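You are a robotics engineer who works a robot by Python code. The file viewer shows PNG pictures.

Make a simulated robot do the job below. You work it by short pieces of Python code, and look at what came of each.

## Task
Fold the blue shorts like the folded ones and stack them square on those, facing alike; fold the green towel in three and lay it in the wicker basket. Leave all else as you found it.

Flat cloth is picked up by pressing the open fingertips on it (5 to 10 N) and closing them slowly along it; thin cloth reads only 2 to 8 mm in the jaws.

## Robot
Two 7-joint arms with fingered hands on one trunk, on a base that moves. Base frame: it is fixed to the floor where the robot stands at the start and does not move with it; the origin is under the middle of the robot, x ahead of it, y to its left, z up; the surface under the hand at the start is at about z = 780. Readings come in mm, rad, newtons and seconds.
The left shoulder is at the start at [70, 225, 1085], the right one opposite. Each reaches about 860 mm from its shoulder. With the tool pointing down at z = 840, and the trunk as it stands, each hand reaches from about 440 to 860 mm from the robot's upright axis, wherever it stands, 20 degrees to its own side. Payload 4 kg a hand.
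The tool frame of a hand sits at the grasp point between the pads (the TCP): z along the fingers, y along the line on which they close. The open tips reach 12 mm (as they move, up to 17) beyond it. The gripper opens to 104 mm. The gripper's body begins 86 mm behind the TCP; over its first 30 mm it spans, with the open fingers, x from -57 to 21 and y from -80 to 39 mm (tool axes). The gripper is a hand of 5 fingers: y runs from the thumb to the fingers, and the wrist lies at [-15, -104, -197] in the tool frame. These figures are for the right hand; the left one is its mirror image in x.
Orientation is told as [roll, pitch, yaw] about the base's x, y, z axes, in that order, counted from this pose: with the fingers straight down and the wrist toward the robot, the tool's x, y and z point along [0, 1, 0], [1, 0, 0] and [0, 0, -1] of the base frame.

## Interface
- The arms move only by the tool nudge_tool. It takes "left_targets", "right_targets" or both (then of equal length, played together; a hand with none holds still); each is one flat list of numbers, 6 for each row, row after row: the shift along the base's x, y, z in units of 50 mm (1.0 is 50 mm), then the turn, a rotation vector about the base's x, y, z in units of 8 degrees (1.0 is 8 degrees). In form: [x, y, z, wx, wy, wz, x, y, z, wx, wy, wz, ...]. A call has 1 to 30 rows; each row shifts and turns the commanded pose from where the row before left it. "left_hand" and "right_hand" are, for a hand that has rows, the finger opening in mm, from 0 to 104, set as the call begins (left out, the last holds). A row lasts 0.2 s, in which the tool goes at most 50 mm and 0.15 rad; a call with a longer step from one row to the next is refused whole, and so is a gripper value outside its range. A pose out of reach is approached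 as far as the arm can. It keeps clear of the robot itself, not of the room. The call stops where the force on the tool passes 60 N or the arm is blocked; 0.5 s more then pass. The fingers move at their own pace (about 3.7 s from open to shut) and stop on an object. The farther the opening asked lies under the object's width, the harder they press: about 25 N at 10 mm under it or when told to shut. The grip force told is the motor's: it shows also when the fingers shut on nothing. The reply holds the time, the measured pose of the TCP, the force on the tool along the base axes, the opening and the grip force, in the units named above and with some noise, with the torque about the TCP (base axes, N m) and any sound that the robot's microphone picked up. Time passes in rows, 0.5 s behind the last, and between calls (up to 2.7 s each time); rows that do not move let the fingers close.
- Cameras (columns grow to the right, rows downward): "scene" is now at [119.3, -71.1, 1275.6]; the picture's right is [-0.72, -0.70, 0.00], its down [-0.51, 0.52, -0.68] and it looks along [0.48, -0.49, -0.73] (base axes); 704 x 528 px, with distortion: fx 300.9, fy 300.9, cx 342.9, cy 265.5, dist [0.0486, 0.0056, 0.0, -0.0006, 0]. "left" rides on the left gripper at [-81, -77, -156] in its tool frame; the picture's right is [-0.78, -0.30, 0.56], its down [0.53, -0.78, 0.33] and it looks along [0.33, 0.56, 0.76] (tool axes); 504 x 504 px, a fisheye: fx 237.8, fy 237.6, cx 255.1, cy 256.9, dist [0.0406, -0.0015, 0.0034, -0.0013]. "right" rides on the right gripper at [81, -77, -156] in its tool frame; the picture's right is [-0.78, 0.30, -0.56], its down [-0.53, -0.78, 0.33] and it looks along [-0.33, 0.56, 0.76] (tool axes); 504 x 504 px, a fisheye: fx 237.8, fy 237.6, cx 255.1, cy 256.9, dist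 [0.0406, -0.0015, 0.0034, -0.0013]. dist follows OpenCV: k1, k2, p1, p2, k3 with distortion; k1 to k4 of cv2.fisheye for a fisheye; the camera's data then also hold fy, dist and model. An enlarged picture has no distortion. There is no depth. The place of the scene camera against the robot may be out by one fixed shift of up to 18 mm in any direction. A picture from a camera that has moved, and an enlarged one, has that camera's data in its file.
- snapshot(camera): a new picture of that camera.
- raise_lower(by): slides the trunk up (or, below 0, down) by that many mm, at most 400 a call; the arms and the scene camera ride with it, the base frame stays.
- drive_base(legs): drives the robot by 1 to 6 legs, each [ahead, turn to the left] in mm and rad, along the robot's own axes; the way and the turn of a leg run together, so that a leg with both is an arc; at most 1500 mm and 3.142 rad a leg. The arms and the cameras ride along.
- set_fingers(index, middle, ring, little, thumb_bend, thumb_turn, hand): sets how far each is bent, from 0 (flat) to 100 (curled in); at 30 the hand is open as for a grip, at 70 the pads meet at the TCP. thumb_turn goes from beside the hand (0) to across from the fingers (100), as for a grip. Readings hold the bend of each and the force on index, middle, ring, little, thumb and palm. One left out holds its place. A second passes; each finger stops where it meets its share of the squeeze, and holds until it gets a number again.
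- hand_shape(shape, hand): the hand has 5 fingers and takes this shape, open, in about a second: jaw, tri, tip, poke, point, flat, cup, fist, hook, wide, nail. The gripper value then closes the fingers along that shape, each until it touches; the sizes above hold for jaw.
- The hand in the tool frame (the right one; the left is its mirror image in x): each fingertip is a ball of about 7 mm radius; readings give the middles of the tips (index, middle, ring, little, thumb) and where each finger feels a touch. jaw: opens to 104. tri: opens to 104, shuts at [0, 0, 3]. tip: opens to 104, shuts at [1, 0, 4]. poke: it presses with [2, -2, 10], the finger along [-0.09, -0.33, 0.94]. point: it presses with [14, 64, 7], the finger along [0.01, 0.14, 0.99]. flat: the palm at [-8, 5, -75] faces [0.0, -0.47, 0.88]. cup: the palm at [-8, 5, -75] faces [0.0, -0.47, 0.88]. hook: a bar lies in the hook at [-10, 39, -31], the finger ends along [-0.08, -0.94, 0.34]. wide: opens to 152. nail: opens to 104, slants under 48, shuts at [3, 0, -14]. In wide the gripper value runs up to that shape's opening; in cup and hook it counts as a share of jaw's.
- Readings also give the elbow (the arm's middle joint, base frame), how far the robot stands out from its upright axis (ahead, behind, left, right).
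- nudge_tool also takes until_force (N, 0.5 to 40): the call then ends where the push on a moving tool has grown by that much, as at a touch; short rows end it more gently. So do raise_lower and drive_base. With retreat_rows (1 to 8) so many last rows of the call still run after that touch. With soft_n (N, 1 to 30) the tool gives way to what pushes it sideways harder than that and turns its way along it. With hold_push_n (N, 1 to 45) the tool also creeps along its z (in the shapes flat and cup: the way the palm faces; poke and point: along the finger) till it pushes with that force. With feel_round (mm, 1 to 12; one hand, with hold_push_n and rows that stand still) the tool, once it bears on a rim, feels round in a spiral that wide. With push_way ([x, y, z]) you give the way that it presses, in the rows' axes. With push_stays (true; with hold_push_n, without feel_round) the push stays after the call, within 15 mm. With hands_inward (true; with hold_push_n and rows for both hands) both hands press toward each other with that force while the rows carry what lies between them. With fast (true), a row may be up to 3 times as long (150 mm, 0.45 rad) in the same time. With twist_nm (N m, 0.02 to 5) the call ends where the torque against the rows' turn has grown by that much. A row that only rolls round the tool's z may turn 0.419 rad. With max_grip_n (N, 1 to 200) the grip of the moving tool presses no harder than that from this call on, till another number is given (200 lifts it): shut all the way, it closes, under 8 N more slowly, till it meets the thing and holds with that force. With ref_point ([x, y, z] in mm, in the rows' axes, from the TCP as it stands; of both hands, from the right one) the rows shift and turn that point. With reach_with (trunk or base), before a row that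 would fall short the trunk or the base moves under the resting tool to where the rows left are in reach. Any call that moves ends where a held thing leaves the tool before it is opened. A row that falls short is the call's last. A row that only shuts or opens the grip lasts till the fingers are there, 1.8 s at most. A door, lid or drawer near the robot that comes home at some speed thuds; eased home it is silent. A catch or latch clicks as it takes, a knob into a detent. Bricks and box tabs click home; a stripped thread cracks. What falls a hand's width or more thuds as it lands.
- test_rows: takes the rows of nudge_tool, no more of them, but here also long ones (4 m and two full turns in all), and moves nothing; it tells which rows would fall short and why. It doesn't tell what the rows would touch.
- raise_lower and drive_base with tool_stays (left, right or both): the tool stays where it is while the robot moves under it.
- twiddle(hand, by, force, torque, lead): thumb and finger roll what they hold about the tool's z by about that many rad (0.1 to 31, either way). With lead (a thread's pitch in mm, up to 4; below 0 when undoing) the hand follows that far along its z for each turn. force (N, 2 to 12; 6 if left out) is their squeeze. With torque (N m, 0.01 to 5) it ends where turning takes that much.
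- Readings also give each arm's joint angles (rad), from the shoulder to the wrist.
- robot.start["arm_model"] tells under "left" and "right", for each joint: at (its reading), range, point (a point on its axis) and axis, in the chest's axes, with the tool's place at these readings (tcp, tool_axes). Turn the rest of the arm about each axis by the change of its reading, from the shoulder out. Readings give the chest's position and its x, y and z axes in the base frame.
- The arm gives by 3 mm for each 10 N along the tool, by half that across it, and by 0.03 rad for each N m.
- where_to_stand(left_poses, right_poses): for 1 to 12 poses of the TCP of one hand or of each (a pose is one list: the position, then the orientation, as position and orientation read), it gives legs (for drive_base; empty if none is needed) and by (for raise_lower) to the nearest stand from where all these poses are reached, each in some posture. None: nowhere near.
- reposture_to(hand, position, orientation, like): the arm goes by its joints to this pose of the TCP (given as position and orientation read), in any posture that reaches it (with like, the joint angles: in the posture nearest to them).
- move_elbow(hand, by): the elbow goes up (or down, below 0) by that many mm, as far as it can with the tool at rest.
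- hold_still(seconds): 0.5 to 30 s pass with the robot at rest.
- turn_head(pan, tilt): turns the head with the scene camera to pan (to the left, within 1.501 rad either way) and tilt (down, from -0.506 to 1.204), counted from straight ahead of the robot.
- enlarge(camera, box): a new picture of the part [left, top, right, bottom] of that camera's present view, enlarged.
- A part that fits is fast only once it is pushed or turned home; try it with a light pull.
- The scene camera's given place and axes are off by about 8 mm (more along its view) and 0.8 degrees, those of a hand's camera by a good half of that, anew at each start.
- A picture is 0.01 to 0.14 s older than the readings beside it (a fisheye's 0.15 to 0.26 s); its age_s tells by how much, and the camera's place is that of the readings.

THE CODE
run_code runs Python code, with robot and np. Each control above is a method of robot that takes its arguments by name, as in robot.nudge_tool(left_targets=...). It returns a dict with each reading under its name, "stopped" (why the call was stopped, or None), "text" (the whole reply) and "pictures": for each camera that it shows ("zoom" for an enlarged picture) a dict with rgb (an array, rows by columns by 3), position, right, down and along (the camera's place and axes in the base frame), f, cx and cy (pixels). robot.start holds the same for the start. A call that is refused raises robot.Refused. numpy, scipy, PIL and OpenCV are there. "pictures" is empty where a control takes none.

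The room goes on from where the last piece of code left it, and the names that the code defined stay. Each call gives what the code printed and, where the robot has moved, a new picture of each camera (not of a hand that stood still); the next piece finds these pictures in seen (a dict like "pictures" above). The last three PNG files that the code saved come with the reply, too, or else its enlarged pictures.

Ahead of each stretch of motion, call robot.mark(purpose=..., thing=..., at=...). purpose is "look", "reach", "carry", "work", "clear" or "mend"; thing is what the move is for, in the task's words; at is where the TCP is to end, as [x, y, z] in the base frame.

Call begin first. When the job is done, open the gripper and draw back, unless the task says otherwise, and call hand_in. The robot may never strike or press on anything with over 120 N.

Request:
begin()

```text
The code runs in /workdir/runs/start0.
time_s: 0.0
left_position: [610.5, 13.9, 1013.3]
left_orientation: [0.0, 0.0, 0.0]
left_wrist_force: [0.0, 0.0, 0.0]
left_torque: [0.0, 0.0, 0.0]
left_gripper_width: 103.7
left_grasp_force: 0.0
left_shape: jaw
left_bend: [30.0, 30.0, 30.0, 30.0, 30.0, 97.0]
left_finger forces: [0.0, 0.0, 0.1, 0.1, 0.1, 0.1]
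left_fingertips: [[-5.4, 58.1, 3.6], [11.3, 58.6, 4.3], [27.6, 59.8, 0.4], [43.1, 56.9, -18.9], [-0.2, -59.3, 2.4]]
left_joint angles: [1.573, 0.265, -1.18, 1.508, 0.935, -1.693, 1.077]
left_elbow: [393.0, 294.0, 1093.0]
right_position: [381.9, -476.4, 930.6]
right_orientation: [0.0, 0.0, 0.0]
right_wrist_force: [0.0, 0.0, 0.0]
right_torque: [0.0, 0.0, 0.0]
right_gripper_width: 103.7
right_grasp_force: 0.1
right_shape: jaw
right_bend: [30.0, 30.0, 30.0, 30.0, 30.0, 97.0]
right_finger forces: [0.0, 0.0, 0.1, 0.0, 0.1, 0.1]
right_fingertips: [[6.0, 58.3, 2.8], [-10.6, 58.7, 4.4], [-28.0, 59.0, -0.2], [-42.8, 56.3, -18.4], [0.0, -59.1, 1.9]]
right_joint angles: [0.169, 2.44, -0.754, 2.15, -0.543, 0.201, 2.7]
right_elbow: [43.0, -448.0, 1328.0]
trunk travel left (down, up): [-580.0, 360.0]
robot x, y, heading: [-1.5, 5.6, -0.0]
stands out: [690.0, 270.0, 370.0, 540.0]
chest position: [0.2, -0.2, 1085.3]
chest axes: [[1.0, 0.0, -0.0001], [0.0, 1.0, 0.0002], [0.0001, -0.0002, 1.0]]
head pan, tilt: [-0.799, 0.82]
at 0 s; pictures: scene, right, left
```

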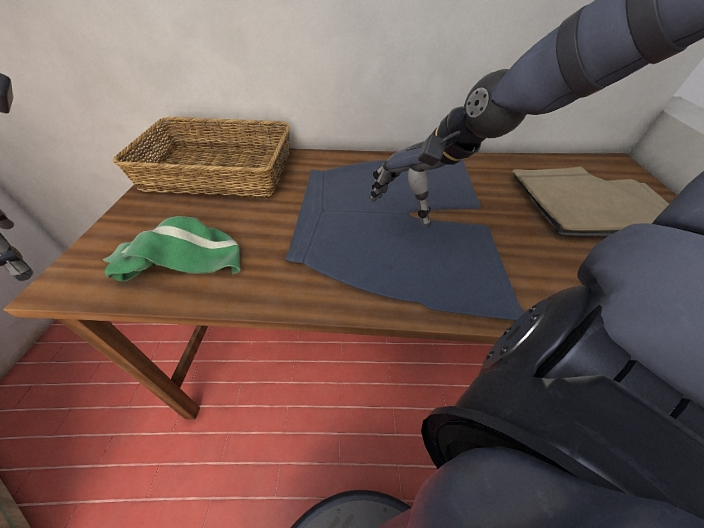

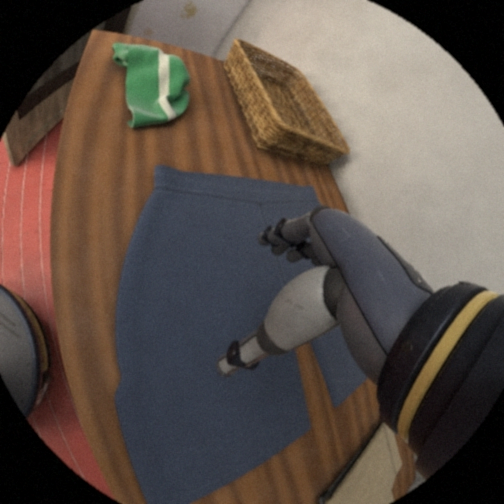

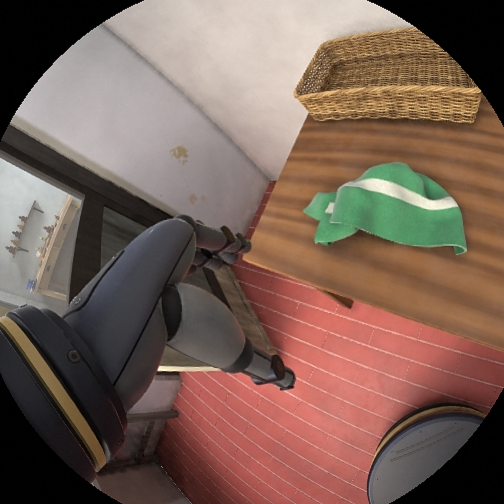

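```python
import numpy as np, cv2
from PIL import Image
print(robot.start.keys())
for k,v in robot.start['pictures'].items():
    print(k,{a:b for a,b in v.items() if a!='rgb'})
print(robot.start['arm_model'])
r=robot.enlarge(camera='scene',box=[490,130,704,290]); Image.fromarray(r['pictures']['zoom']['rgb']).save('a.png'); print({a:b for a,b in r['pictures']['zoom'].items() if a!='rgb'}, r['pictures']['zoom']['rgb'].shape)
r=robot.enlarge(camera='scene',box=[80,170,280,320]); Image.fromarray(r['pictures']['zoom']['rgb']).save('b.png')
r=robot.enlarge(camera='scene',box=[270,130,550,340]); Image.fromarray(r['pictures']['zoom']['rgb']).save('c.png')
```

```text
dict_keys(['stopped', 'text', 'time_s', 'left_position', 'left_orientation', 'left_wrist_force', 'left_torque', 'left_gripper_width', 'left_grasp_force', 'left_shape', 'left_bend', 'left_finger forces', 'left_fingertips', 'left_joint angles', 'left_elbow', 'right_position', 'right_orientation', 'right_wrist_force', 'right_torque', 'right_gripper_width', 'right_grasp_force', 'right_shape', 'right_bend', 'right_finger forces', 'right_fingertips', 'right_joint angles', 'right_elbow', 'trunk travel left (down, up)', 'robot x, y, heading', 'stands out', 'chest position', 'chest axes', 'head pan, tilt', 'pictures', 'arm_model'])
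scene {'position': array([ 119.3,  -71.1, 1275.6]), 'right': array([-0.7165, -0.6976,  0.    ]), 'down': array([-0.5104,  0.5243, -0.6816]), 'along': array([ 0.4754, -0.4884, -0.7318]), 'f': 300.9, 'cx': 342.9, 'cy': 265.5, 'fy': 300.9, 'dist': array([ 0.0486,  0.0056,  0.    , -0.0006,  0.    ]), 'model': 'radial', 'age_s': 0.047}
right {'position': array([ 304.4, -393.7, 1086.1]), 'right': array([ 0.2951, -0.7775,  0.5553]), 'down': array([-0.7773, -0.5333, -0.3337]), 'along': array([ 0.5555, -0.3332, -0.7618]), 'f': 237.8, 'cx': 255.1, 'cy': 256.9, 'fy': 237.6, 'dist': array([ 0.0406, -0.0015,  0.0034, -0.0013]), 'model': 'fisheye', 'age_s': 0.185}
left {'position': array([ 532.7,  -66.9, 1168.2]), 'right': array([-0.2963, -0.775 , -0.5581]), 'down': array([-0.7765,  0.5357, -0.3316]), 'along': array([ 0.556 ,  0.3352, -0.7606]), 'f': 237.8, 'cx': 255.1, 'cy': 256.9, 'fy': 237.6, 'dist': array([ 0.0406, -0.0015,  0.0034, -0.0013]), 'model': 'fisheye', 'age_s': 0.188}
{'left': {'at': [1.57202, 0.26512, -1.18037, 1.50796, 0.93585, -1.69314, 1.07774], 'range': [[-1.15192, 2.96706], [-0.40143, 2.56563], [-2.56563, 2.56563], [0.03491, 2.51327], [-2.86234, 2.86234], [-2.00713, 2.00713], [-3.00197, 3.00197]], 'point': [[69.8, 155.2, 0.1], [69.8, 225.2, 0.0], [165.4, 251.1, 0.2], [393.1, 293.8, 8.1], [442.1, 213.5, 45.4], [505.7, 29.2, 125.5], [538.8, 29.2, 81.6]], 'axis': [[0.0, -1.0, 0.0002], [-0.0014, 0.0002, 1.0], [-0.965, -0.2621, -0.0013], [0.101, -0.3674, -0.9246], [-0.302, 0.8741, -0.3803], [-0.7033, -0.4737, -0.5301], [-0.6019, -0.0001, 0.7986]], 'slides': [False, False, False, False, False, False, False], 'tcp': [610.2, 14.2, -71.7], 'tool_axes': [[-0.0003, 1.0, -0.0001], [1.0, 0.0003, 0.0001], [0.0001, -0.0001, -1.0]]}, 'right': {'at': [0.16982, 2.44067, -0.75485,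 2.1499, -0.54367, 0.20124, 2.70002], 'range': [[-1.15192, 2.96706], [-0.40143, 2.56563], [-2.56563, 2.56563], [0.03491, 2.51327], [-2.86234, 2.86234], [-2.00713, 2.00713], [-3.00197, 3.00197]], 'point': [[69.8, -154.8, 0.1], [69.8, -224.8, 0.1], [57.0, -288.7, 74.7], [43.0, -448.1, 242.5], [122.4, -473.1, 184.9], [277.1, -491.1, 42.9], [310.2, -491.1, -1.1]], 'axis': [[0.0, -1.0, 0.0002], [-0.9856, 0.0, -0.1691], [-0.1292, -0.6448, 0.7534], [0.5959, 0.5568, 0.5787], [0.7341, -0.0855, -0.6736], [0.3416, 0.9039, 0.2575], [0.602, 0.0, -0.7985]], 'slides': [False, False, False, False, False, False, False], 'tcp': [381.6, -476.1, -154.4], 'tool_axes': [[0.0003, 1.0, 0.0003], [1.0, -0.0003, 0.0002], [0.0002, 0.0003, -1.0]]}}
{'position': array([ 119.3,  -71.1, 1275.6]), 'right': array([-0.7165, -0.6976,  0.    ]), 'down': array([-0.5104,  0.5243, -0.6816]), 'along': array([ 0.4754, -0.4884, -0.7318]), 'f': 1006.2, 'cx': -451.8, 'cy': 443.8, 'age_s': 0.047} (525, 704, 3)
at 0 s; pictures: a.png, b.png, c.png
```

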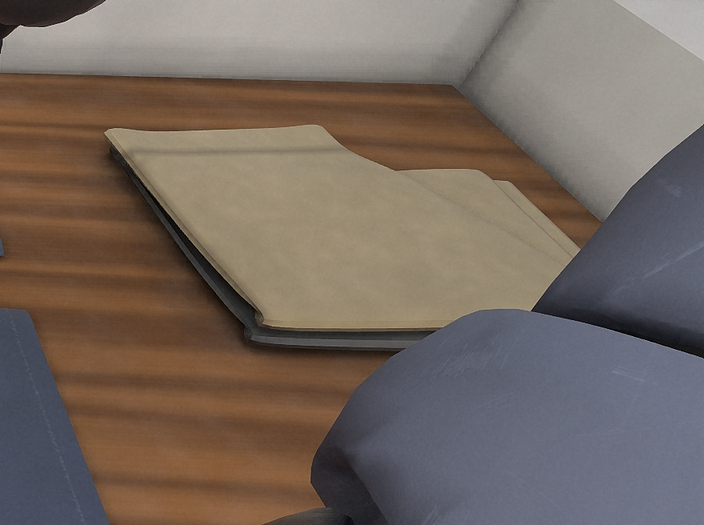

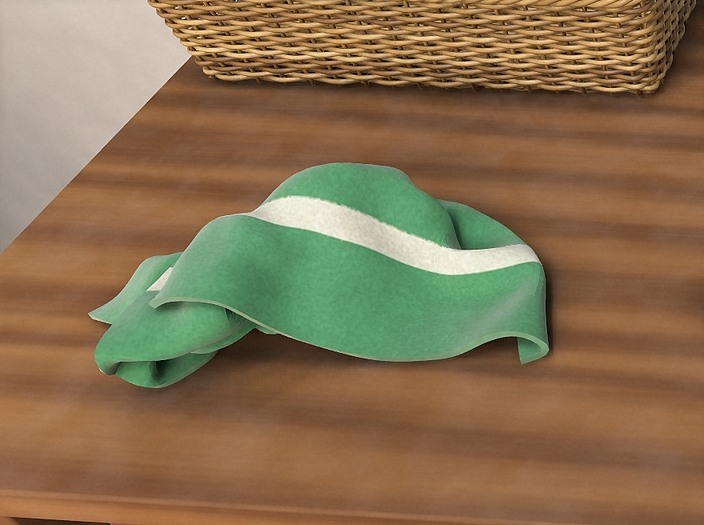

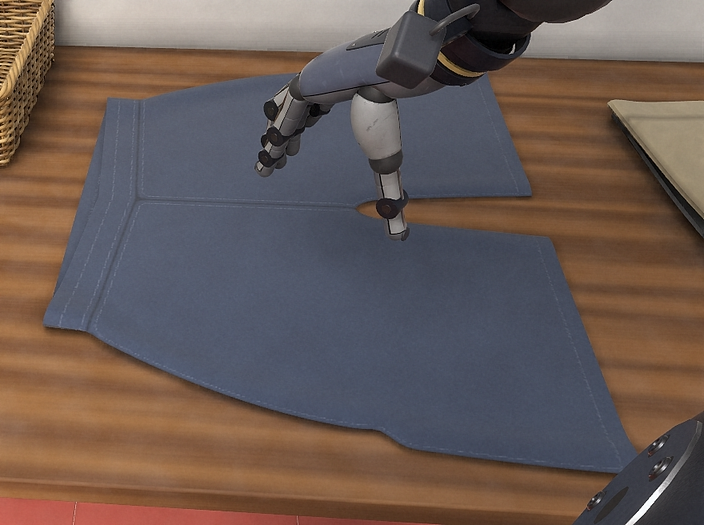

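```python
lib = r'''
import numpy as np, cv2
from PIL import Image, ImageDraw
from scipy.spatial.transform import Rotation as Rot
def camR(c): return np.array([c['right'],c['down'],c['along']],float)
def project(c,P):
    P=np.asarray(P,float); sh=P.shape[:-1]
    q=(P.reshape(-1,3)-np.array(c['position']))@camR(c).T
    f=c['f']; fy=c.get('fy',f); m=c.get('model',None)
    if m=='fisheye':
        r=np.hypot(q[:,0],q[:,1]); th=np.arctan2(r,q[:,2]); k=c['dist']
        td=th*(1+k[0]*th**2+k[1]*th**4+k[2]*th**6+k[3]*th**8)
        s=td/np.maximum(r,1e-9); x=q[:,0]*s; y=q[:,1]*s
        x[th>1.45]=1e4
    else:
        z=np.where(q[:,2]>1,q[:,2],1e-3)
        x=q[:,0]/z; y=q[:,1]/z
        if m is not None and 'dist' in c:
            k1,k2,p1,p2,k3=c['dist']; r2=x*x+y*y; g=1+k1*r2+k2*r2**2+k3*r2**3
            x,y=x*g+2*p1*x*y+p2*(r2+2*x*x), y*g+p1*(r2+2*y*y)+2*p2*x*y
    return np.stack([f*x+c['cx'],fy*y+c['cy']],-1).reshape(sh+(2,))
def ray(c,u,v):
    f=c['f']; fy=c.get('fy',f); m=c.get('model',None)
    x=(u-c['cx'])/f; y=(v-c['cy'])/fy
    if m=='fisheye':
        td=np.hypot(x,y); th=td; k=c['dist']
        for i in range(20): th=td/(1+k[0]*th**2+k[1]*th**4+k[2]*th**6+k[3]*th**8)
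        d=np.array([x/max(td,1e-9)*np.sin(th),y/max(td,1e-9)*np.sin(th),np.cos(th)])
    else:
        if m is not None and 'dist' in c:
            k1,k2,p1,p2,k3=c['dist']; x0,y0=x,y
            for i in range(30):
                r2=x*x+y*y; g=1+k1*r2+k2*r2**2+k3*r2**3
                x,y=(x0-2*p1*x*y-p2*(r2+2*x*x))/g,(y0-p1*(r2+2*y*y)-2*p2*x*y)/g
        d=np.array([x,y,1.]); d/=np.linalg.norm(d)
    return camR(c).T@d
def onz(c,u,v,z=780):
    d=ray(c,u,v); p=np.array(c['position'],float); return p+d*(z-p[2])/d[2]
def tri(*obs):
    A=np.zeros((3,3)); b=np.zeros(3); L=[]
    for c,u,v in obs:
        d=ray(c,u,v); M=np.eye(3)-np.outer(d,d); A+=M; b+=M@np.array(c['position']); L.append((M,np.array(c['position'])))
    p=np.linalg.solve(A,b); return p,[round(float(np.linalg.norm(M@(p-o))),1) for M,o in L]
'''
open('lib.py','w').write(lib); exec(lib)
S0=robot.start['pictures']; c=S0['scene']
for n,(u,v) in dict(tblNL=(4,309),tblN2=(490,337),tblFR=(629,153),tblF=(291,149),tblL=(133,186),tblR=(675,195)).items(): print(n,onz(c,u,v).round())
```

```text
tblNL [819. 122. 780.]
tblN2 [ 125. -461.  780.]
tblFR [  127. -1396.   780.]
tblF [ 956. -672.  780.]
tblL [1092. -205.  780.]
tblR [  -15. -1205.   780.]
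at 0 s; pictures: none, as the robot has not moved
```

```python
lib2=r'''
H=np.radians(-49.5)
Ax=np.array([np.cos(H),np.sin(H),0]); Lx=np.array([-np.sin(H),np.cos(H),0]); Zx=np.array([0,0,1.])
def W(a,l,z): return Ax*a+Lx*l+Zx*z
def T(p): p=np.asarray(p,float); return np.array([p@Ax,p@Lx,p[2]])
def ortho(c,a0,a1,l0,l1,z=780,s=1.0,fn=None,grid=50,pts=None):
    aa=np.arange(a1,a0,-1/s); ll=np.arange(l1,l0,-1/s)
    P=aa[:,None,None]*Ax+ll[None,:,None]*Lx+z*Zx
    uv=project(c,P).astype(np.float32)
    im=cv2.remap(np.ascontiguousarray(c['rgb']),uv[...,0],uv[...,1],cv2.INTER_CUBIC)
    if fn is None: return im
    I=Image.fromarray(im); d=ImageDraw.Draw(I,'RGBA')
    if grid:
        for a in range(int(np.ceil(a0/grid))*grid,int(a1)+1,grid):
            y=(a1-a)*s; d.line([0,y,I.width,y],fill=(255,255,255,55)); d.text((2,y-11),str(a),fill=(255,255,0,255))
        for l in range(int(np.ceil(l0/grid))*grid,int(l1)+1,grid):
            x=(l1-l)*s; d.line([x,0,x,I.height],fill=(255,255,255,55)); d.text((x+2,2),str(l),fill=(255,255,0,255))
    if pts is not None:
        for p in pts:
            x=(l1-p[1])*s; y=(a1-p[0])*s; d.ellipse([x-3,y-3,x+3,y+3],outline=(255,0,0,255))
    I.save(fn); return im
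def zoom(cam,box,fn=None):
    z=robot.enlarge(camera=cam,box=[int(b) for b in box])['pictures']['zoom']
    if fn: Image.fromarray(z['rgb']).save(fn)
    return z
'''
open('lib2.py','w').write(lib2); exec(lib2)
ortho(S0['scene'],380,1200,-900,780,s=0.9,fn='a.png')
ortho(S0['right'],380,1200,-900,780,s=0.9,fn='b.png')
zz=zoom('scene',[490,130,704,290])
ortho(zz,600,1200,-900,-350,z=795,s=1.5,fn='c.png')
for h in ['left','right']: print(T(robot.start[h+'_position']))
```

```text
[ 385.91839058  473.25516987 1013.3       ]
[610.28161167 -18.99801196 930.6       ]
at 0 s; pictures: a.png, b.png, c.png
```

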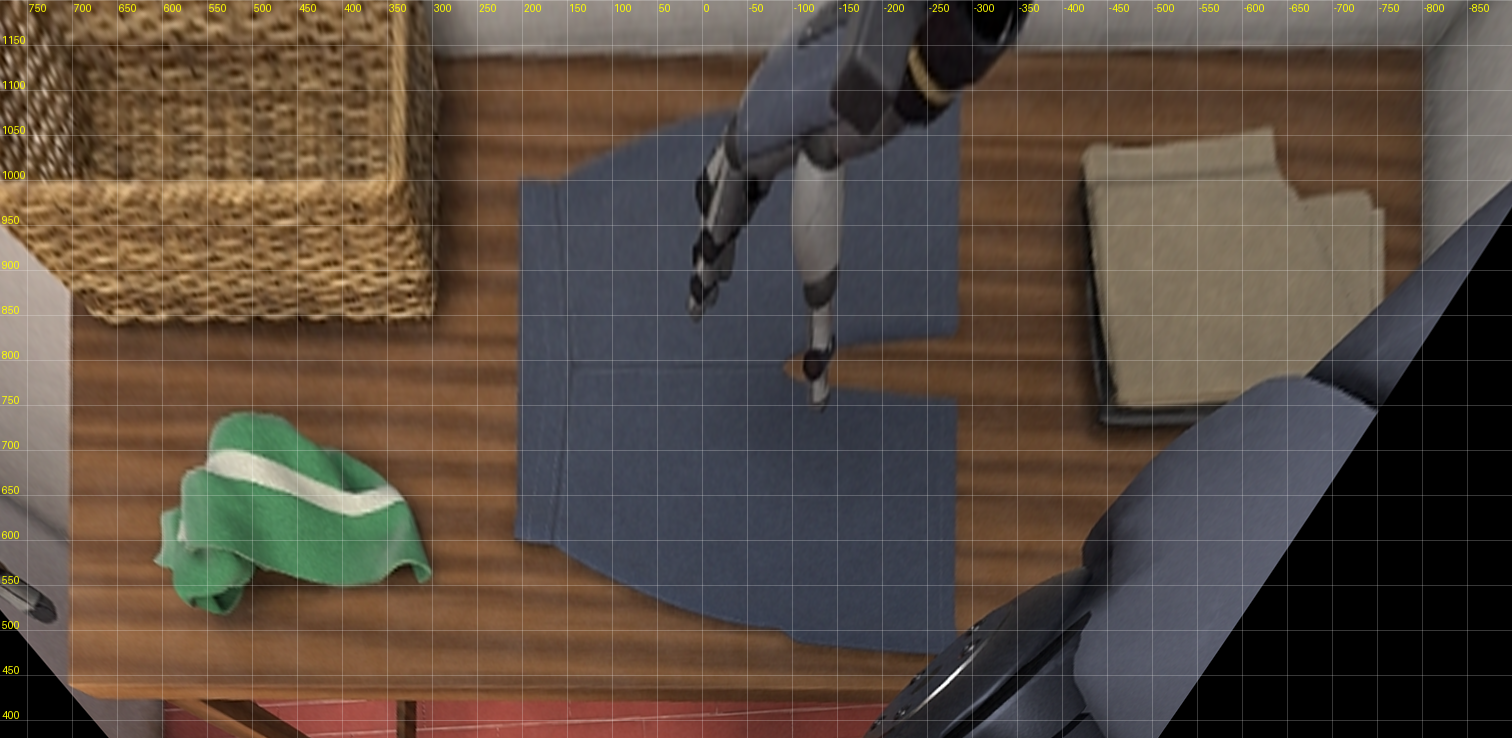

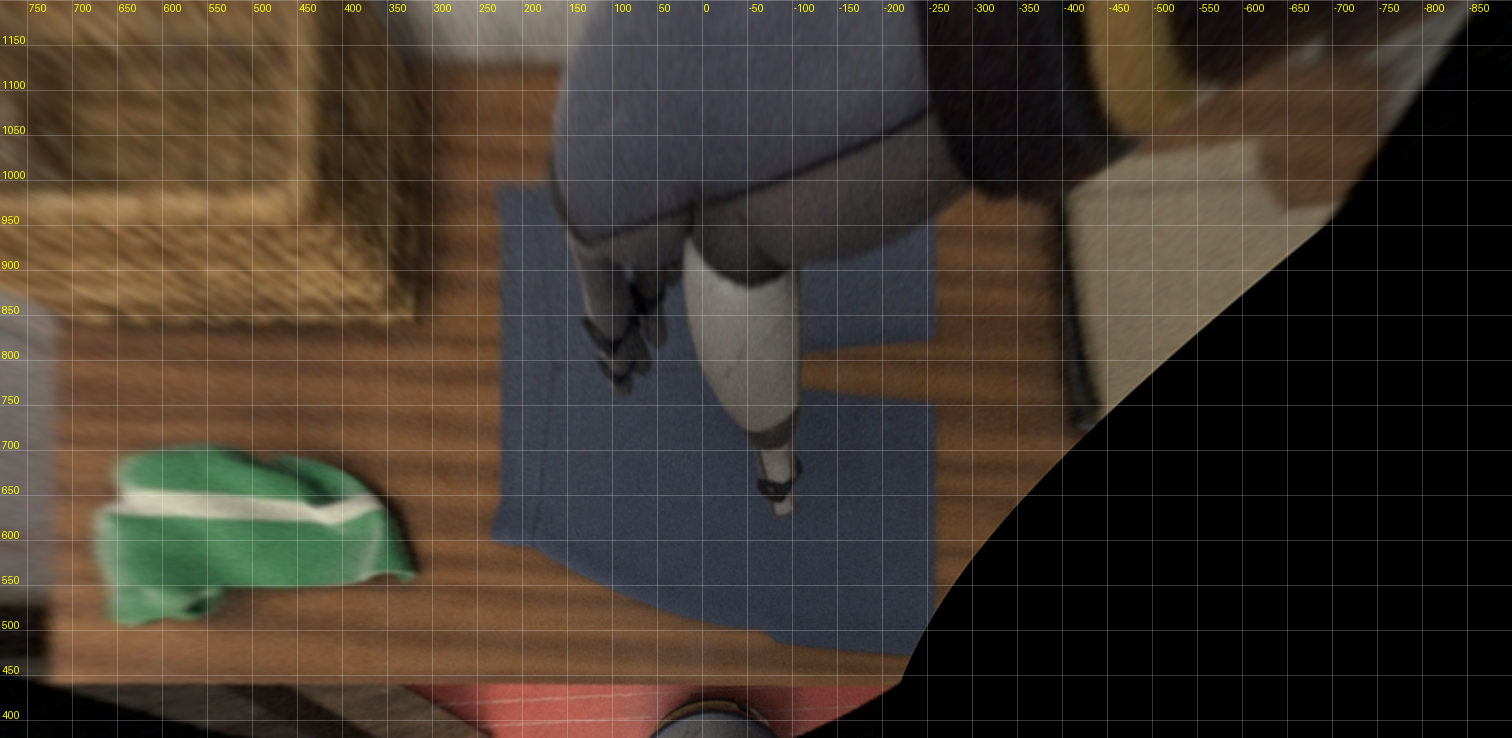

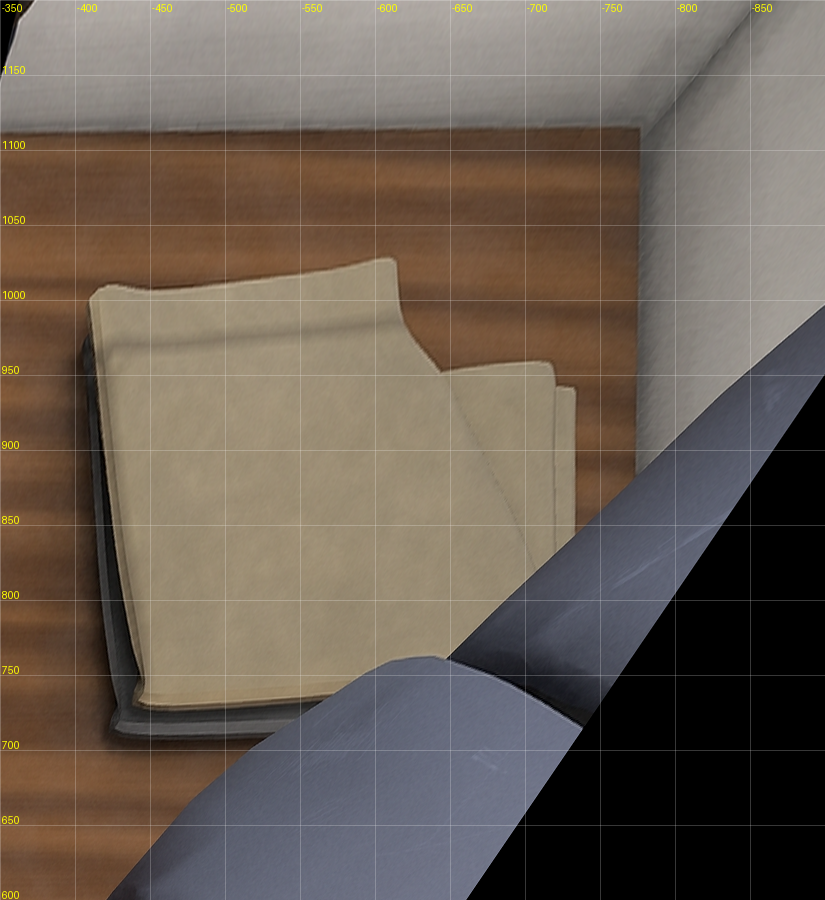

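```python
lib3=r'''
from scipy.optimize import least_squares
R0=np.array([[0,1,0],[1,0,0],[0,0,-1.]]).T
def Rrpy(o): return Rot.from_euler('xyz',o).as_matrix()@R0
def rpy(R): return Rot.from_matrix(R@R0.T).as_euler('xyz')
def fk(h,q,full=False):
    m=AM[h]; R=np.eye(3); t=np.zeros(3); pts=[]
    for i in range(7):
        p=np.array(m['point'][i]); a=np.array(m['axis'][i]); a=a/np.linalg.norm(a)
        pts.append(R@p+t)
        Ri=Rot.from_rotvec(a*(q[i]-m['at'][i])).as_matrix()
        t=R@(p-Ri@p)+t; R=R@Ri
    P=R@np.array(m['tcp'])+t; Rt=R@np.array(m['tool_axes']).T
    return (P,Rt,pts) if full else (P,Rt)
def ik(h,P,Rt,q0,w=0.5):
    rg=np.array(AM[h]['range']); q0=np.clip(q0,rg[:,0]+.03,rg[:,1]-.03)
    def f(q):
        p,R=fk(h,q); return np.r_[p-P,200*Rot.from_matrix(R@Rt.T).as_rotvec(),w*(q-q0)]
    s=least_squares(f,q0,bounds=(rg[:,0]+.02,rg[:,1]-.02),max_nfev=60)
    e=f(s.x); return s.x,np.linalg.norm(e[:3]),np.linalg.norm(e[3:6])/200
'''
AM=robot.start['arm_model']
open('lib3.py','w').write(lib3); exec(lib3)
for h in ['left','right']:
    P,R,pts=fk(h,AM[h]['at'],True); pts=np.array(pts)
    print(h,np.linalg.norm(pts[3]-pts[1]),np.linalg.norm(pts[5]-pts[3]),R.T@(pts[5]-P), R.T@(pts[6]-P))
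    P,R,pts=fk(h,np.zeros(7),True); print(np.round(pts),P.round(),R.round(2))
z=zoom('scene',[505,160,625,250],'a.png')
z=zoom('scene',[600,160,704,240],'b.png')
z=zoom('scene',[270,160,390,280],'c.png')
```

```text
left 330.5971264242931 310.60373468456555 [  15.01163 -104.47578 -197.21195] [  15.00609  -71.38017 -153.30864]
[[  70.  155.    0.]
 [  70.  225.    0.]
 [  70.  225.  -99.]
 [  90.  225. -330.]
 [  70.  225. -429.]
 [  70.  225. -640.]
 [  70.  225. -695.]] [  35.  210. -860.] [[ 0.   0.8 -0.6]
 [ 1.  -0.   0. ]
 [-0.  -0.6 -0.8]]
right 330.6643161878826 310.6315663289873 [ -14.97216 -104.45604 -197.3254 ] [ -14.97543  -71.36484 -153.31878]
[[  70. -155.    0.]
 [  70. -225.    0.]
 [  70. -225.  -99.]
 [  90. -225. -330.]
 [  70. -225. -429.]
 [  70. -225. -640.]
 [  70. -225. -695.]] [  35. -210. -860.] [[ 0.   0.8 -0.6]
 [ 1.  -0.  -0. ]
 [-0.  -0.6 -0.8]]
at 0 s; pictures: a.png, b.png, c.png
```

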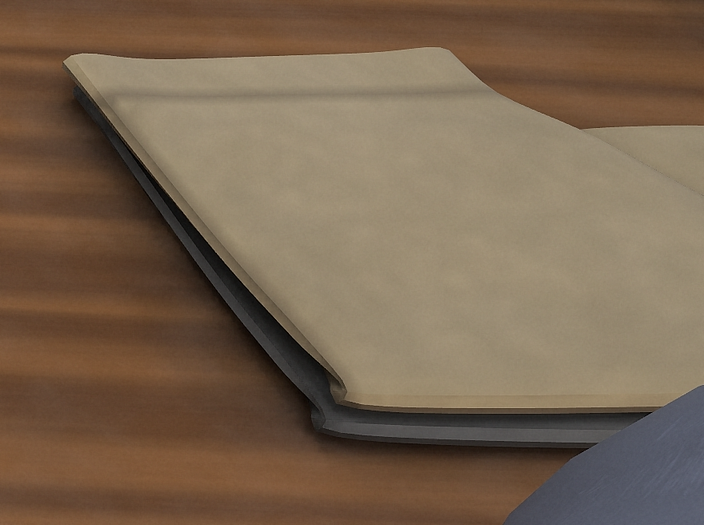

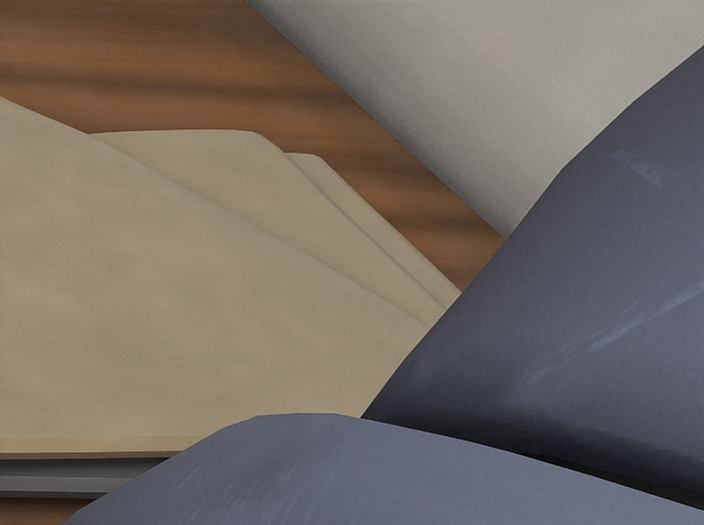

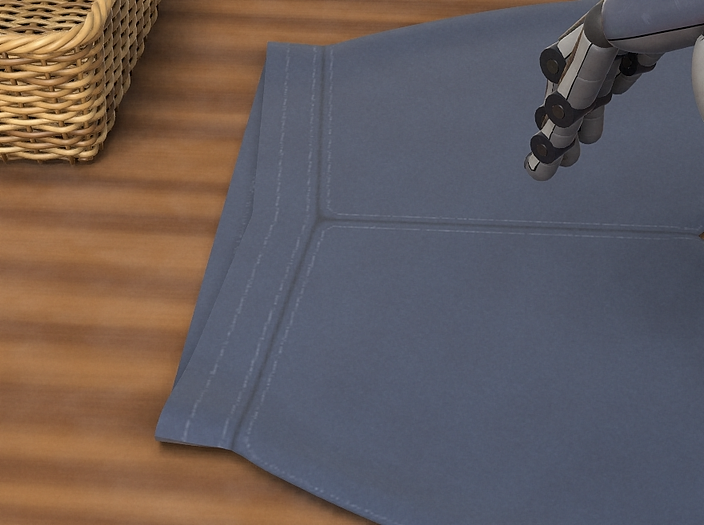

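```python
lib4=r'''
def Rz(a): return Rot.from_euler('z',a).as_matrix()
def Rtool(yaw=0,tilt=0,side=0):
    # in table axes (A,L,z): yaw of the thumb->fingers line, tilt = fingers pointing toward the finger side, side = roll about closing line
    return Rz(np.radians(yaw))@Rot.from_euler('y',-np.radians(tilt)).as_matrix()@Rot.from_euler('x',np.radians(side)).as_matrix()@R0
QN=np.array([0.4,0.5,-0.3,1.3,0,-0.9,0])
def ikT(h,p,Rt,base,q0=None,w=0.5):
    a,l,hd,zc=base; Rb=Rz(np.radians(hd))
    P=Rb.T@(np.array(p,float)-[a,l,zc]); 
    q,e,er=ik(h,P,Rb.T@Rt,QN if q0 is None else q0,w)
    _,_,pts=fk(h,q,True)
    return q,e,er,Rb@pts[3]+[a,l,zc]
'''
open('lib4.py','w').write(lib4); exec(lib4)
np.set_printoptions(precision=2,suppress=True,linewidth=160)
def show(h,p,Rt,base,q0=None):
    q,e,er,el=ikT(h,p,Rt,base,q0); print(h,p,base,'q',q,'err %.1f %.3f'%(e,er),'elbow',el.round()); return q
for base in [(130,0,0,1085),(130,0,0,1185),(260,0,0,1185),(260,0,0,1235)]:
    show('right',(500,-240,795),Rtool(),base); show('left',(625,195,795),Rtool(),base)
for base in [(260,0,0,1085),(260,0,0,1150)]:
    for t in (0,15): show('right',(1070,-240,805),Rtool(0,t),base)
    show('left',(965,195,805),Rtool(),base)
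print()
for base in [(260,-100,20,1085),(260,-200,20,1085),(260,-200,35,1085),(260,-300,35,1085),(260,-100,35,1085),(260,-100,50,1085)]:
    show('right',(1030,-60,800),Rtool(90),base); show('left',(840,-60,800),Rtool(90),base)
```

```text
right (500, -240, 795) (130, 0, 0, 1085) q [-0.02  0.54 -0.07  2.49  0.42 -1.76  0.47] err 15.1 0.059 elbow [ 214. -394.  801.]
left (625, 195, 795) (130, 0, 0, 1085) q [ 0.3   0.28 -0.23  2.17  0.18 -1.76  0.35] err 0.0 0.000 elbow [311. 311. 786.]
right (500, -240, 795) (130, 0, 0, 1185) q [-0.34  0.39 -0.07  2.38  0.16 -1.36  0.33] err 0.0 0.000 elbow [ 117. -348.  890.]
left (625, 195, 795) (130, 0, 0, 1185) q [ 0.11  0.3  -0.27  2.02  0.11 -1.43  0.37] err 0.0 0.000 elbow [255. 317. 872.]
right (500, -240, 795) (260, 0, 0, 1185) q [-0.91  0.2   0.14  2.49  0.24 -0.9   0.07] err 31.4 0.070 elbow [  87. -293.  971.]
left (625, 195, 795) (260, 0, 0, 1185) q [-0.31  0.3  -0.21  2.39 -0.   -1.41  0.37] err 0.0 0.000 elbow [253. 319. 878.]
right (500, -240, 795) (260, 0, 0, 1235) q [-0.9   0.46 -0.08  2.46 -0.08 -0.91  0.52] err 0.1 0.000 elbow [ 111. -371. 1035.]
left (625, 195, 795) (260, 0, 0, 1235) q [-0.31  0.46 -0.34  2.26 -0.03 -1.23  0.58] err 0.0 0.000 elbow [256. 367. 945.]
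right (1070, -240, 805) (260, 0, 0, 1085) q [ 1.38  0.06 -0.23  0.14  0.26 -0.86 -0.04] err 0.2 0.001 elbow [ 657. -241. 1040.]
right (1070, -240, 805) (260, 0, 0, 1085) q [ 0.98  0.18 -0.29  0.84  0.25 -0.88  0.12] err 0.0 0.000 elbow [ 612. -277.  921.]
left (965, 195, 805) (260, 0, 0, 1085) q [ 0.83  0.19 -0.32  1.28  0.24 -1.41  0.25] err 0.0 0.000 elbow [584. 281. 881.]
right (1070, -240, 805) (260, 0, 0, 1150) q [ 1.29  0.09 -0.76  0.13  0.75 -0.71  0.  ] err 7.1 0.029 elbow [ 651. -240. 1073.]
right (1070, -240, 805) (260, 0, 0, 1150) q [ 0.95  0.14 -0.25  0.69  0.22 -0.71  0.08] err 0.0 0.000 elbow [ 608. -265.  975.]
left (965, 195, 805) (260, 0, 0, 1150) q [ 0.76  0.19 -0.36  1.2   0.23 -1.25  0.27] err 0.0 0.000 elbow [568. 282. 928.]

right (1030, -60, 800) (260, -100, 20, 1085) q [ 1.38  0.19 -0.57  0.13  1.24 -1.32 -1.44] err 8.4 0.046 elbow [ 724. -225. 1040.]
left (840, -60, 800) (260, -100, 20, 1085) q [ 1.38 -0.38 -1.57  0.85  0.95 -1.85  2.38] err 26.2 0.146 elbow [ 573.  103. 1029.]
right (1030, -60, 800) (260, -200, 20, 1085) q [ 1.39  0.05 -0.7   0.13  1.33 -1.17 -1.33] err 20.7 0.110 elbow [ 711. -279. 1040.]
left (840, -60, 800) (260, -200, 20, 1085) q [ 1.21 -0.38 -1.13  0.68  0.34 -1.99  2.04] err 0.0 0.000 elbow [562.   1. 987.]
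right (1030, -60, 800) (260, -200, 35, 1085) q [ 1.18  0.32  0.02  0.48  0.72 -1.47 -1.25] err 0.0 0.000 elbow [ 749. -259.  984.]
left (840, -60, 800) (260, -200, 35, 1085) q [ 1.37 -0.38 -1.57  0.94  0.86 -1.72  2.22] err 39.1 0.219 elbow [ 509.   77. 1025.]
right (1030, -60, 800) (260, -300, 35, 1085) q [ 1.38  0.2  -0.44  0.12  1.07 -1.17 -1.24] err 11.9 0.063 elbow [ 742. -305. 1040.]
left (840, -60, 800) (260, -300, 35, 1085) q [ 1.39 -0.38 -1.57  0.71  0.83 -1.7   2.03] err 16.3 0.091 elbow [ 510.  -23. 1030.]
right (1030, -60, 800) (260, -100, 35, 1085) q [ 1.    0.53 -0.05  0.75  0.95 -1.6  -1.24] err 0.0 0.000 elbow [ 747. -235.  947.]
left (840, -60, 800) (260, -100, 35, 1085) q [ 1.34 -0.38 -1.57  1.12  0.89 -1.66  2.38] err 69.5 0.386 elbow [ 508.  176. 1018.]
right (1030, -60, 800) (260, -100, 50, 1085) q [ 0.59  0.85  0.21  1.04  1.15 -1.64 -1.13] err 0.0 0.000 elbow [ 757. -249.  918.]
left (840, -60, 800) (260, -100, 50, 1085) q [ 1.22 -0.38 -1.57  1.32  0.72 -1.46  2.31] err 114.5 0.610 elbow [421. 222. 983.]
at 0 s; pictures: none, as the robot has not moved
```

```python
import itertools,time
# faster FK
def _rv(a,t):
    K=np.array([[0,-a[2],a[1]],[a[2],0,-a[0]],[-a[1],a[0],0]]); return np.eye(3)+np.sin(t)*K+(1-np.cos(t))*K@K
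AMn={h:dict(p=np.array(AM[h]['point']),a=np.array(AM[h]['axis'])/np.linalg.norm(AM[h]['axis'],axis=1)[:,None],at=np.array(AM[h]['at']),tcp=np.array(AM[h]['tcp']),Rt=np.array(AM[h]['tool_axes']).T,rg=np.array(AM[h]['range'])) for h in AM}
def fkj(h,q):
    m=AMn[h]; R=np.eye(3); t=np.zeros(3); pts=np.zeros((7,3)); ax=np.zeros((7,3))
    for i in range(7):
        p=m['p'][i]; pts[i]=R@p+t; ax[i]=R@m['a'][i]
        Ri=_rv(m['a'][i],q[i]-m['at'][i]); t=R@(p-Ri@p)+t; R=R@Ri
    return R@m['tcp']+t,R@m['Rt'],pts,ax
def ik(h,P,Rt,q0,w=0.5,mg=0.08):
    rg=AMn[h]['rg']; lo,hi=rg[:,0]+mg,rg[:,1]-mg; lo=lo.copy(); lo[3]=0.35; q=np.clip(q0,lo,hi)
    for it in range(60):
        p,R,pts,ax=fkj(h,q)
        e=np.r_[P-p,200*cv2.Rodrigues(Rt@R.T)[0].ravel()]
        if np.linalg.norm(e)<0.3: break
        J=np.vstack([np.cross(ax,p-pts).T,200*ax.T])
        for k in range(3):
            dq=J.T@np.linalg.solve(J@J.T+400*np.eye(6),e)
            bad=((q<=lo+1e-6)&(dq<0))|((q>=hi-1e-6)&(dq>0))
            if not bad.any(): break
            J[:,bad]=0
        dq*=min(1,0.4/np.abs(dq).max()); q=np.clip(q+dq,lo,hi)
    return q,np.linalg.norm(e[:3]),np.linalg.norm(e[3:])/200
def err(h,p,Rt,base,q0=None):
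    q,e,er,el=ikT(h,p,Rt,base,q0); return e+200*er
t0=time.time()
for s in (0,100,170):
  for yl in (90,70):
    ok=[]
    for l in (-200,-300,-400):
        for hd in (10,20,30,40,50):
            b=(250,l,hd,1130)
            if err('right',(1035-s,-60,800),Rtool(90),b)<2 and err('left',(835-s,-60,800),Rtool(yl),b,np.array([.8,0,-1,1.2,.3,-1.5,1.5]))<2: ok.append((l,hd))
    print(s,yl,ok)
ok=[]
for l in (-200,-300,-400):
    for hd in (0,-10,-20,-30):
        b=(250,l,hd,1130)
        es=[err('right',(1030,-660,1090),Rtool(6,40),b),err('left',(1010,-450,1090),Rtool(6,40),b),err('right',(780,-690,840),Rtool(6,30),b),err('left',(760,-480,840),Rtool(6,30),b)]
        print(l,hd,np.round(es))
print(time.time()-t0)
```

```text
0 90 []
0 70 []
100 90 [(-200, 20), (-300, 30), (-400, 40)]
100 70 [(-200, 20), (-200, 30), (-300, 30), (-300, 40), (-400, 40), (-400, 50)]
170 90 [(-200, 20), (-300, 20), (-300, 30), (-300, 40), (-400, 30), (-400, 40), (-400, 50)]
170 70 [(-200, 10), (-200, 20), (-200, 30), (-200, 40), (-300, 20), (-300, 30), (-300, 40), (-300, 50), (-400, 30), (-400, 40), (-400, 50)]
-200 0 [  0. 105.   0. 105.]
-200 -10 [ 0. 25.  0. 17.]
-200 -20 [8. 0. 0. 0.]
-200 -30 [53.  0.  0.  0.]
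-300 0 [0. 4. 0. 0.]
-300 -10 [0. 0. 0. 0.]
-300 -20 [0. 0. 0. 0.]
-300 -30 [16.  0.  0.  0.]
-400 0 [0. 0. 0. 0.]
-400 -10 [0. 0. 0. 0.]
-400 -20 [0. 0. 0. 0.]
-400 -30 [0. 0. 0. 0.]
0.7961242198944092
at 0 s; pictures: none, as the robot has not moved
```

```python
lib5=r'''
RT=Rz(H)   # table axes -> base frame
def poseW(p,Rt): return list(np.r_[RT@np.array(p,float),rpy(RT@Rt)])
def hyp(p,Rt,base,cur):
    # pose as it would stand to the robot at `base`, put before the robot as it stands now (cur = x,y,heading,chest z)
    a,l,hd,zc=base; Rb=Rz(np.radians(hd)); P=Rb.T@(np.array(p,float)-[a,l,zc]); Rc=Rz(cur[2])
    return [float(v) for v in np.r_[Rc@P+[cur[0],cur[1],cur[3]],rpy(Rc@Rb.T@Rt)]]
'''
open('lib5.py','w').write(lib5); exec(lib5)
cur=(0,0,0,1085)
for b in [(190,-240,15,1200),(190,-240,25,1200),(150,-240,20,1200),(150,-200,20,1150),(220,-260,25,1220)]:
    Lp=[((625,195,795),Rtool()),((520,195,950),Rtool()),((800,195,810),Rtool())]
    Rp=[((505,-240,795),Rtool()),((520,-240,1040),Rtool()),((910,-240,810),Rtool())]
    Lq=[((670,-60,800),Rtool(85))]; Rq=[((870,-60,800),Rtool(90))]
    print(b)
    for nm,h,ps in [('L1','left',Lp),('R1','right',Rp),('L2','left',Lq),('R2','right',Rq)]:
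        out=[]
        for p,R in ps:
            r=robot.where_to_stand(**{h+'_poses':[hyp(p,R,b,cur)]})
            out.append({k:v for k,v in r.items() if k in('legs','by')} if r else None)
        print(' ',nm,out)
print(r)
```

```text
(190, -240, 15, 1200)
  L1 [{'legs': [], 'by': 0.0}, {'legs': [], 'by': 0.0}, {'legs': [[75.0, 0.0]], 'by': 0.0}]
  R1 [{'legs': [], 'by': 0.0}, {'legs': [], 'by': -100.0}, {'legs': [[75.0, 0.0]], 'by': 0.0}]
  L2 [{'legs': [], 'by': 0.0}]
  R2 [{'legs': [[0.0, 0.464], [167.7, 0.0], [0.0, -0.464]], 'by': 0.0}]
(190, -240, 25, 1200)
  L1 [{'legs': [], 'by': 0.0}, {'legs': [], 'by': 0.0}, {'legs': [[75.0, 0.0]], 'by': -100.0}]
  R1 [{'legs': [], 'by': 0.0}, {'legs': [[-75.0, 0.0]], 'by': 0.0}, {'legs': [], 'by': -100.0}]
  L2 [{'legs': [[75.0, 0.0]], 'by': 0.0}]
  R2 [{'legs': [[150.0, 0.0]], 'by': 0.0}]
(150, -240, 20, 1200)
  L1 [{'legs': [], 'by': 0.0}, {'legs': [], 'by': 0.0}, {'legs': [[150.0, 0.0]], 'by': 0.0}]
  R1 [{'legs': [], 'by': 0.0}, {'legs': [], 'by': -100.0}, {'legs': [[75.0, 0.0]], 'by': 0.0}]
  L2 [{'legs': [[75.0, 0.0]], 'by': 0.0}]
  R2 [{'legs': [[150.0, 0.0]], 'by': -100.0}]
(150, -200, 20, 1150)
  L1 [{'legs': [], 'by': 0.0}, {'legs': [], 'by': 0.0}, {'legs': [[75.0, 0.0]], 'by': -100.0}]
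  R1 [{'legs': [], 'by': 100.0}, {'legs': [], 'by': -100.0}, {'legs': [[75.0, 0.0]], 'by': 0.0}]
  L2 [{'legs': [[75.0, 0.0]], 'by': 0.0}]
  R2 [{'legs': [[150.0, 0.0]], 'by': 0.0}]
(220, -260, 25, 1220)
  L1 [{'legs': [], 'by': 0.0}, {'legs': [], 'by': 0.0}, {'legs': [[75.0, 0.0]], 'by': -100.0}]
  R1 [{'legs': [], 'by': 0.0}, {'legs': [[-75.0, 0.0]], 'by': 0.0}, {'legs': [], 'by': 0.0}]
  L2 [{'legs': [], 'by': -100.0}]
  R2 [{'legs': [[75.0, 0.0]], 'by': -100.0}]
{'stopped': None, 'text': 'legs: [[75.0, 0.0]]\nby: -100.0', 'legs': [[75.0, 0.0]], 'by': -100.0, 'pictures': {}}
at 0 s; pictures: scene
```

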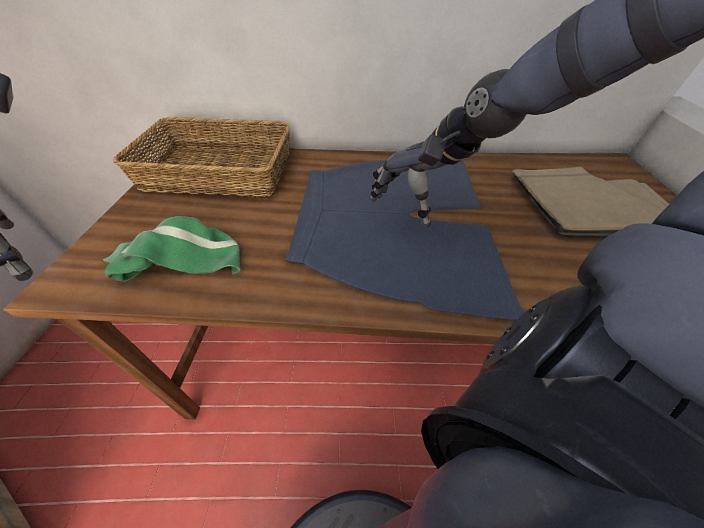

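```python
c=S0['scene']
for uv in [(55,322),(0,382)]: print('left wall floor',T(onz(c,*uv,z=0)).round())
for uv in [(272,181),(250,235)]: print('left wall floor (hand cam)',T(onz(S0['left'],*uv,z=0)).round())
for uv in [(197,415),(180,385),(203,328)]: print('leg',T(onz(c,*uv,z=0)).round())
b=(160,-230,15,1215)
qR=show('right',(515,-230,940),Rtool(),b,np.array([-.3,.6,-.4,2.2,0,-1.3,.3])); show('right',(515,-230,795),Rtool(),b,qR); show('right',(520,-230,1040),Rtool(),b,qR)
qL=show('left',(630,185,940),Rtool(),b,np.array([.4,.6,-.4,1.6,0,-1.3,.3])); show('left',(630,185,795),Rtool(),b,qL)
cur=(0,0,0,1215)
pR=hyp((515,-230,940),Rtool(),b,cur); pL=hyp((630,185,940),Rtool(),b,cur); print(np.array(pR),np.array(pL))
```

```text
left wall floor [ 863. 1459.    0.]
left wall floor [ 584. 1463.    0.]
left wall floor (hand cam) [1133. 1487.    0.]
left wall floor (hand cam) [ 693. 1466.    0.]
leg [486. 637.   0.]
leg [595. 754.   0.]
leg [864. 765.   0.]
right (515, -230, 940) (160, -230, 15, 1215) q [-0.11 -0.32 -0.62  2.43 -0.86 -1.9   0.27] err 13.0 0.062 elbow [ 239. -322.  906.]
right (515, -230, 795) (160, -230, 15, 1215) q [-0.38 -0.07 -0.52  2.24 -0.63 -1.39  0.6 ] err 0.0 0.000 elbow [ 174. -426.  904.]
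right (520, -230, 1040) (160, -230, 15, 1215) q [ 0.04 -0.32 -0.79  2.43 -1.06 -1.93  0.26] err 50.8 0.223 elbow [ 281. -308.  907.]
left (630, 185, 940) (160, -230, 15, 1215) q [ 0.47  0.61 -0.2   1.87  0.7  -1.5   0.11] err 0.0 0.000 elbow [258. 222. 982.]
left (630, 185, 795) (160, -230, 15, 1215) q [ 0.27  0.54 -0.25  1.65  0.59 -1.13  0.  ] err 0.0 0.000 elbow [219. 189. 945.]
[342.9  -91.88 940.     0.     0.    -0.26] [561.4  279.21 940.     0.     0.    -0.26]
at 0 s; pictures: none, as the robot has not moved
```

```python
def best(h,p,Rt,base,n=40,verbose=True,qref=np.array([.2,.7,-.4,1.6,.2,-1.1,.3])):
    rs=np.random.RandomState(0); out=[]
    rg=AMn[h]['rg']
    for i in range(n):
        q0=qref+rs.randn(7)*np.array([.5,.5,.6,.3,.7,.3,.7])
        q,e,er,el=ikT(h,p,Rt,base,q0)
        if e<1 and er<.01:
            mg=np.minimum(q-rg[:,0],rg[:,1]-q)
            out.append((np.sum((q-qref)**2*[.5,1,.5,0,.3,.3,.2])+np.sum(0.1/(mg+.05)),q,el))
    out.sort(key=lambda t:t[0])
    if not out:
        if verbose: print(h,p,'none')
        return None
    if verbose: print(h,p,base,out[0][1],'elbow',out[0][2].round(),'n',len(out))
    return out[0][1]
for b in [(160,-230,15,1215),(130,-220,15,1250),(110,-220,15,1215)]:
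    for z in (795,900,1040): best('right',(515,-230,z),Rtool(),b)
    best('right',(560,-230,1040),Rtool(0,30),b)
    for z in (795,900): best('left',(630,185,z),Rtool(),b)
```

```text
right (515, -230, 795) (160, -230, 15, 1215) [-0.08  0.32 -0.83  2.24 -0.43 -1.66  1.05] elbow [ 298. -518.  897.] n 38
right (515, -230, 900) none
right (515, -230, 1040) none
right (560, -230, 1040) none
left (630, 185, 795) (160, -230, 15, 1215) [ 0.34  0.69 -0.45  1.65  0.66 -1.03  0.16] elbow [217. 229. 976.] n 39
left (630, 185, 900) (160, -230, 15, 1215) [ 0.46  0.76 -0.39  1.83  0.76 -1.29  0.22] elbow [ 234.  252. 1004.] n 40
right (515, -230, 795) (130, -220, 15, 1250) [-0.02  0.4  -0.83  2.12 -0.33 -1.54  1.13] elbow [ 294. -528.  940.] n 38
right (515, -230, 900) (130, -220, 15, 1250) [-0.01  0.2  -0.67  2.37 -0.38 -1.83  0.8 ] elbow [ 281. -468.  924.] n 38
right (515, -230, 1040) none
right (560, -230, 1040) none
left (630, 185, 795) (130, -220, 15, 1250) [ 0.4   0.58 -0.5   1.48  0.62 -0.96  0.11] elbow [215. 216. 998.] n 39
left (630, 185, 900) (130, -220, 15, 1250) [ 0.48  0.63 -0.41  1.69  0.67 -1.24  0.16] elbow [ 227.  235. 1019.] n 39
right (515, -230, 795) (110, -220, 15, 1215) [ 0.03  0.37 -0.76  2.18 -0.28 -1.62  1.04] elbow [ 286. -516.  903.] n 38
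right (515, -230, 900) (110, -220, 15, 1215) [ 0.02  0.04 -0.54  2.39 -0.43 -1.88  0.57] elbow [ 259. -414.  885.] n 37
right (515, -230, 1040) none
right (560, -230, 1040) none
left (630, 185, 795) (110, -220, 15, 1215) [ 0.49  0.58 -0.52  1.48  0.64 -1.03  0.13] elbow [216. 221. 975.] n 39
left (630, 185, 900) (110, -220, 15, 1215) [ 0.59  0.61 -0.43  1.66  0.69 -1.31  0.17] elbow [234. 236. 997.] n 38
at 0 s; pictures: none, as the robot has not moved
```

```python
def feas(h,p,Rt,base):
    for q0 in ([.2,.7,-.4,1.6,.2,-1.1,.3],[0,.4,-.8,2.2,-.3,-1.5,1],[1,1,-.3,1.5,1,-1.6,0],[1,.2,-.5,.8,.3,-1,.3],[0.5,1.3,0,2.2,1,-1.6,0]):
        if err(h,p,Rt,base,np.array(q0))<2: return True
    return False
for tilt in (0,25):
  for y in (-100,-240):
    for dz in (50,130,210,290,370,450):
        xs=[x for x in range(200,950,25) if feas('right',(x,y,1085-dz),Rtool(0,tilt),(0,0,0,1085))]
        print('tilt',tilt,'y',y,'dz',dz,(min(xs),max(xs)) if xs else None)
```

```text
tilt 0 y -100 dz 50 (375, 775)
tilt 0 y -100 dz 130 (400, 800)
tilt 0 y -100 dz 210 (425, 800)
tilt 0 y -100 dz 290 (400, 775)
tilt 0 y -100 dz 370 (350, 775)
tilt 0 y -100 dz 450 (200, 750)
code6:25: RuntimeWarning: divide by zero encountered in scalar divide
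  dq*=min(1,0.4/np.abs(dq).max()); q=np.clip(q+dq,lo,hi)
tilt 0 y -240 dz 50 (400, 775)
tilt 0 y -240 dz 130 (425, 800)
tilt 0 y -240 dz 210 (450, 800)
tilt 0 y -240 dz 290 (425, 800)
tilt 0 y -240 dz 370 (375, 775)
tilt 0 y -240 dz 450 (225, 750)
tilt 25 y -100 dz 50 (475, 850)
tilt 25 y -100 dz 130 (500, 875)
tilt 25 y -100 dz 210 (475, 850)
tilt 25 y -100 dz 290 (425, 850)
tilt 25 y -100 dz 370 (200, 825)
tilt 25 y -100 dz 450 (200, 775)
tilt 25 y -240 dz 50 (500, 875)
tilt 25 y -240 dz 130 (525, 875)
tilt 25 y -240 dz 210 (500, 875)
tilt 25 y -240 dz 290 (475, 850)
tilt 25 y -240 dz 370 (375, 825)
tilt 25 y -240 dz 450 (200, 800)
at 0 s; pictures: none, as the robot has not moved
```

```python
b=(70,-200,0,1200)
qR=best('right',(525,-230,930),Rtool(),b); qL=best('left',(630,185,940),Rtool(),b)
robot.mark(purpose='reach',thing='blue shorts',at=[float(v) for v in W(515,-230,795)])
r=robot.raise_lower(by=115)
r=robot.reposture_to(hand='right',position=[455,-30,930],orientation=[0,0,0],like=[float(v) for v in qR]); print(r['stopped'],r['right_joint angles'],r['right_elbow'])
r=robot.reposture_to(hand='left',position=[560,385,940],orientation=[0,0,0],like=[float(v) for v in qL]); print(r['text'])
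```

```text
right (525, -230, 930) (70, -200, 0, 1200) [ 0.87  0.37 -1.12  2.15  0.38 -1.88  1.25] elbow [ 385. -528. 1004.] n 38
left (630, 185, 940) (70, -200, 0, 1200) [ 0.44  0.87 -0.17  1.81  0.79 -1.4   0.29] elbow [ 250.  274. 1013.] n 40
None [0.845, 0.36, -1.105, 2.147, 0.354, -1.894, 1.223] [312.0, -324.0, 998.0]
time_s: 9.2
left_position: [560.3, 385.2, 939.7]
left_orientation: [-0.002, 0.002, -0.002]
left_wrist_force: [-1.1, -0.8, 1.4]
left_torque: [0.14, -0.1, 0.15]
left_gripper_width: 103.7
left_grasp_force: 0.1
left_shape: jaw
left_bend: [30.0, 30.0, 30.0, 30.0, 30.0, 97.0]
left_finger forces: [0.1, 0.0, 0.0, 0.0, 0.0, 0.1]
left_fingertips: [[-5.4, 58.1, 3.6], [11.3, 58.6, 4.3], [27.6, 59.8, 0.4], [43.1, 56.9, -18.9], [-0.2, -59.3, 2.4]]
left_joint angles: [0.443, 0.867, -0.175, 1.803, 0.794, -1.398, 0.293]
left_elbow: [180.1, 475.0, 1014.0]
right_position: [455.2, -29.8, 929.8]
right_orientation: [-0.002, -0.002, 0.0]
right_wrist_force: [-0.2, -0.3, -0.3]
right_torque: [0.09, 0.08, 0.19]
right_gripper_width: 103.7
right_grasp_force: 0.0
right_shape: jaw
right_bend: [30.0, 30.0, 30.0, 30.0, 30.0, 97.0]
right_finger forces: [0.1, 0.0, 0.0, 0.0, 0.0, 0.0]
right_fingertips: [[6.0, 58.3, 2.8], [-10.6, 58.7, 4.4], [-28.0, 59.0, -0.2], [-42.8, 56.3, -18.4], [0.0, -59.1, 1.9]]
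right_joint angles: [0.845, 0.36, -1.105, 2.145, 0.356, -1.892, 1.223]
right_elbow: [312.0, -325.0, 998.0]
trunk travel left (down, up): [-695.0, 245.0]
robot x, y, heading: [-1.5, 5.6, -0.0]
stands out: [640.0, 270.0, 550.0, 400.0]
chest position: [0.3, 0.1, 1200.8]
chest axes: [[1.0, 0.0, -0.0003], [0.0, 1.0, -0.0001], [0.0003, 0.0001, 1.0]]
head pan, tilt: [-0.799, 0.82]
at 9 s; pictures: scene, right, left
```

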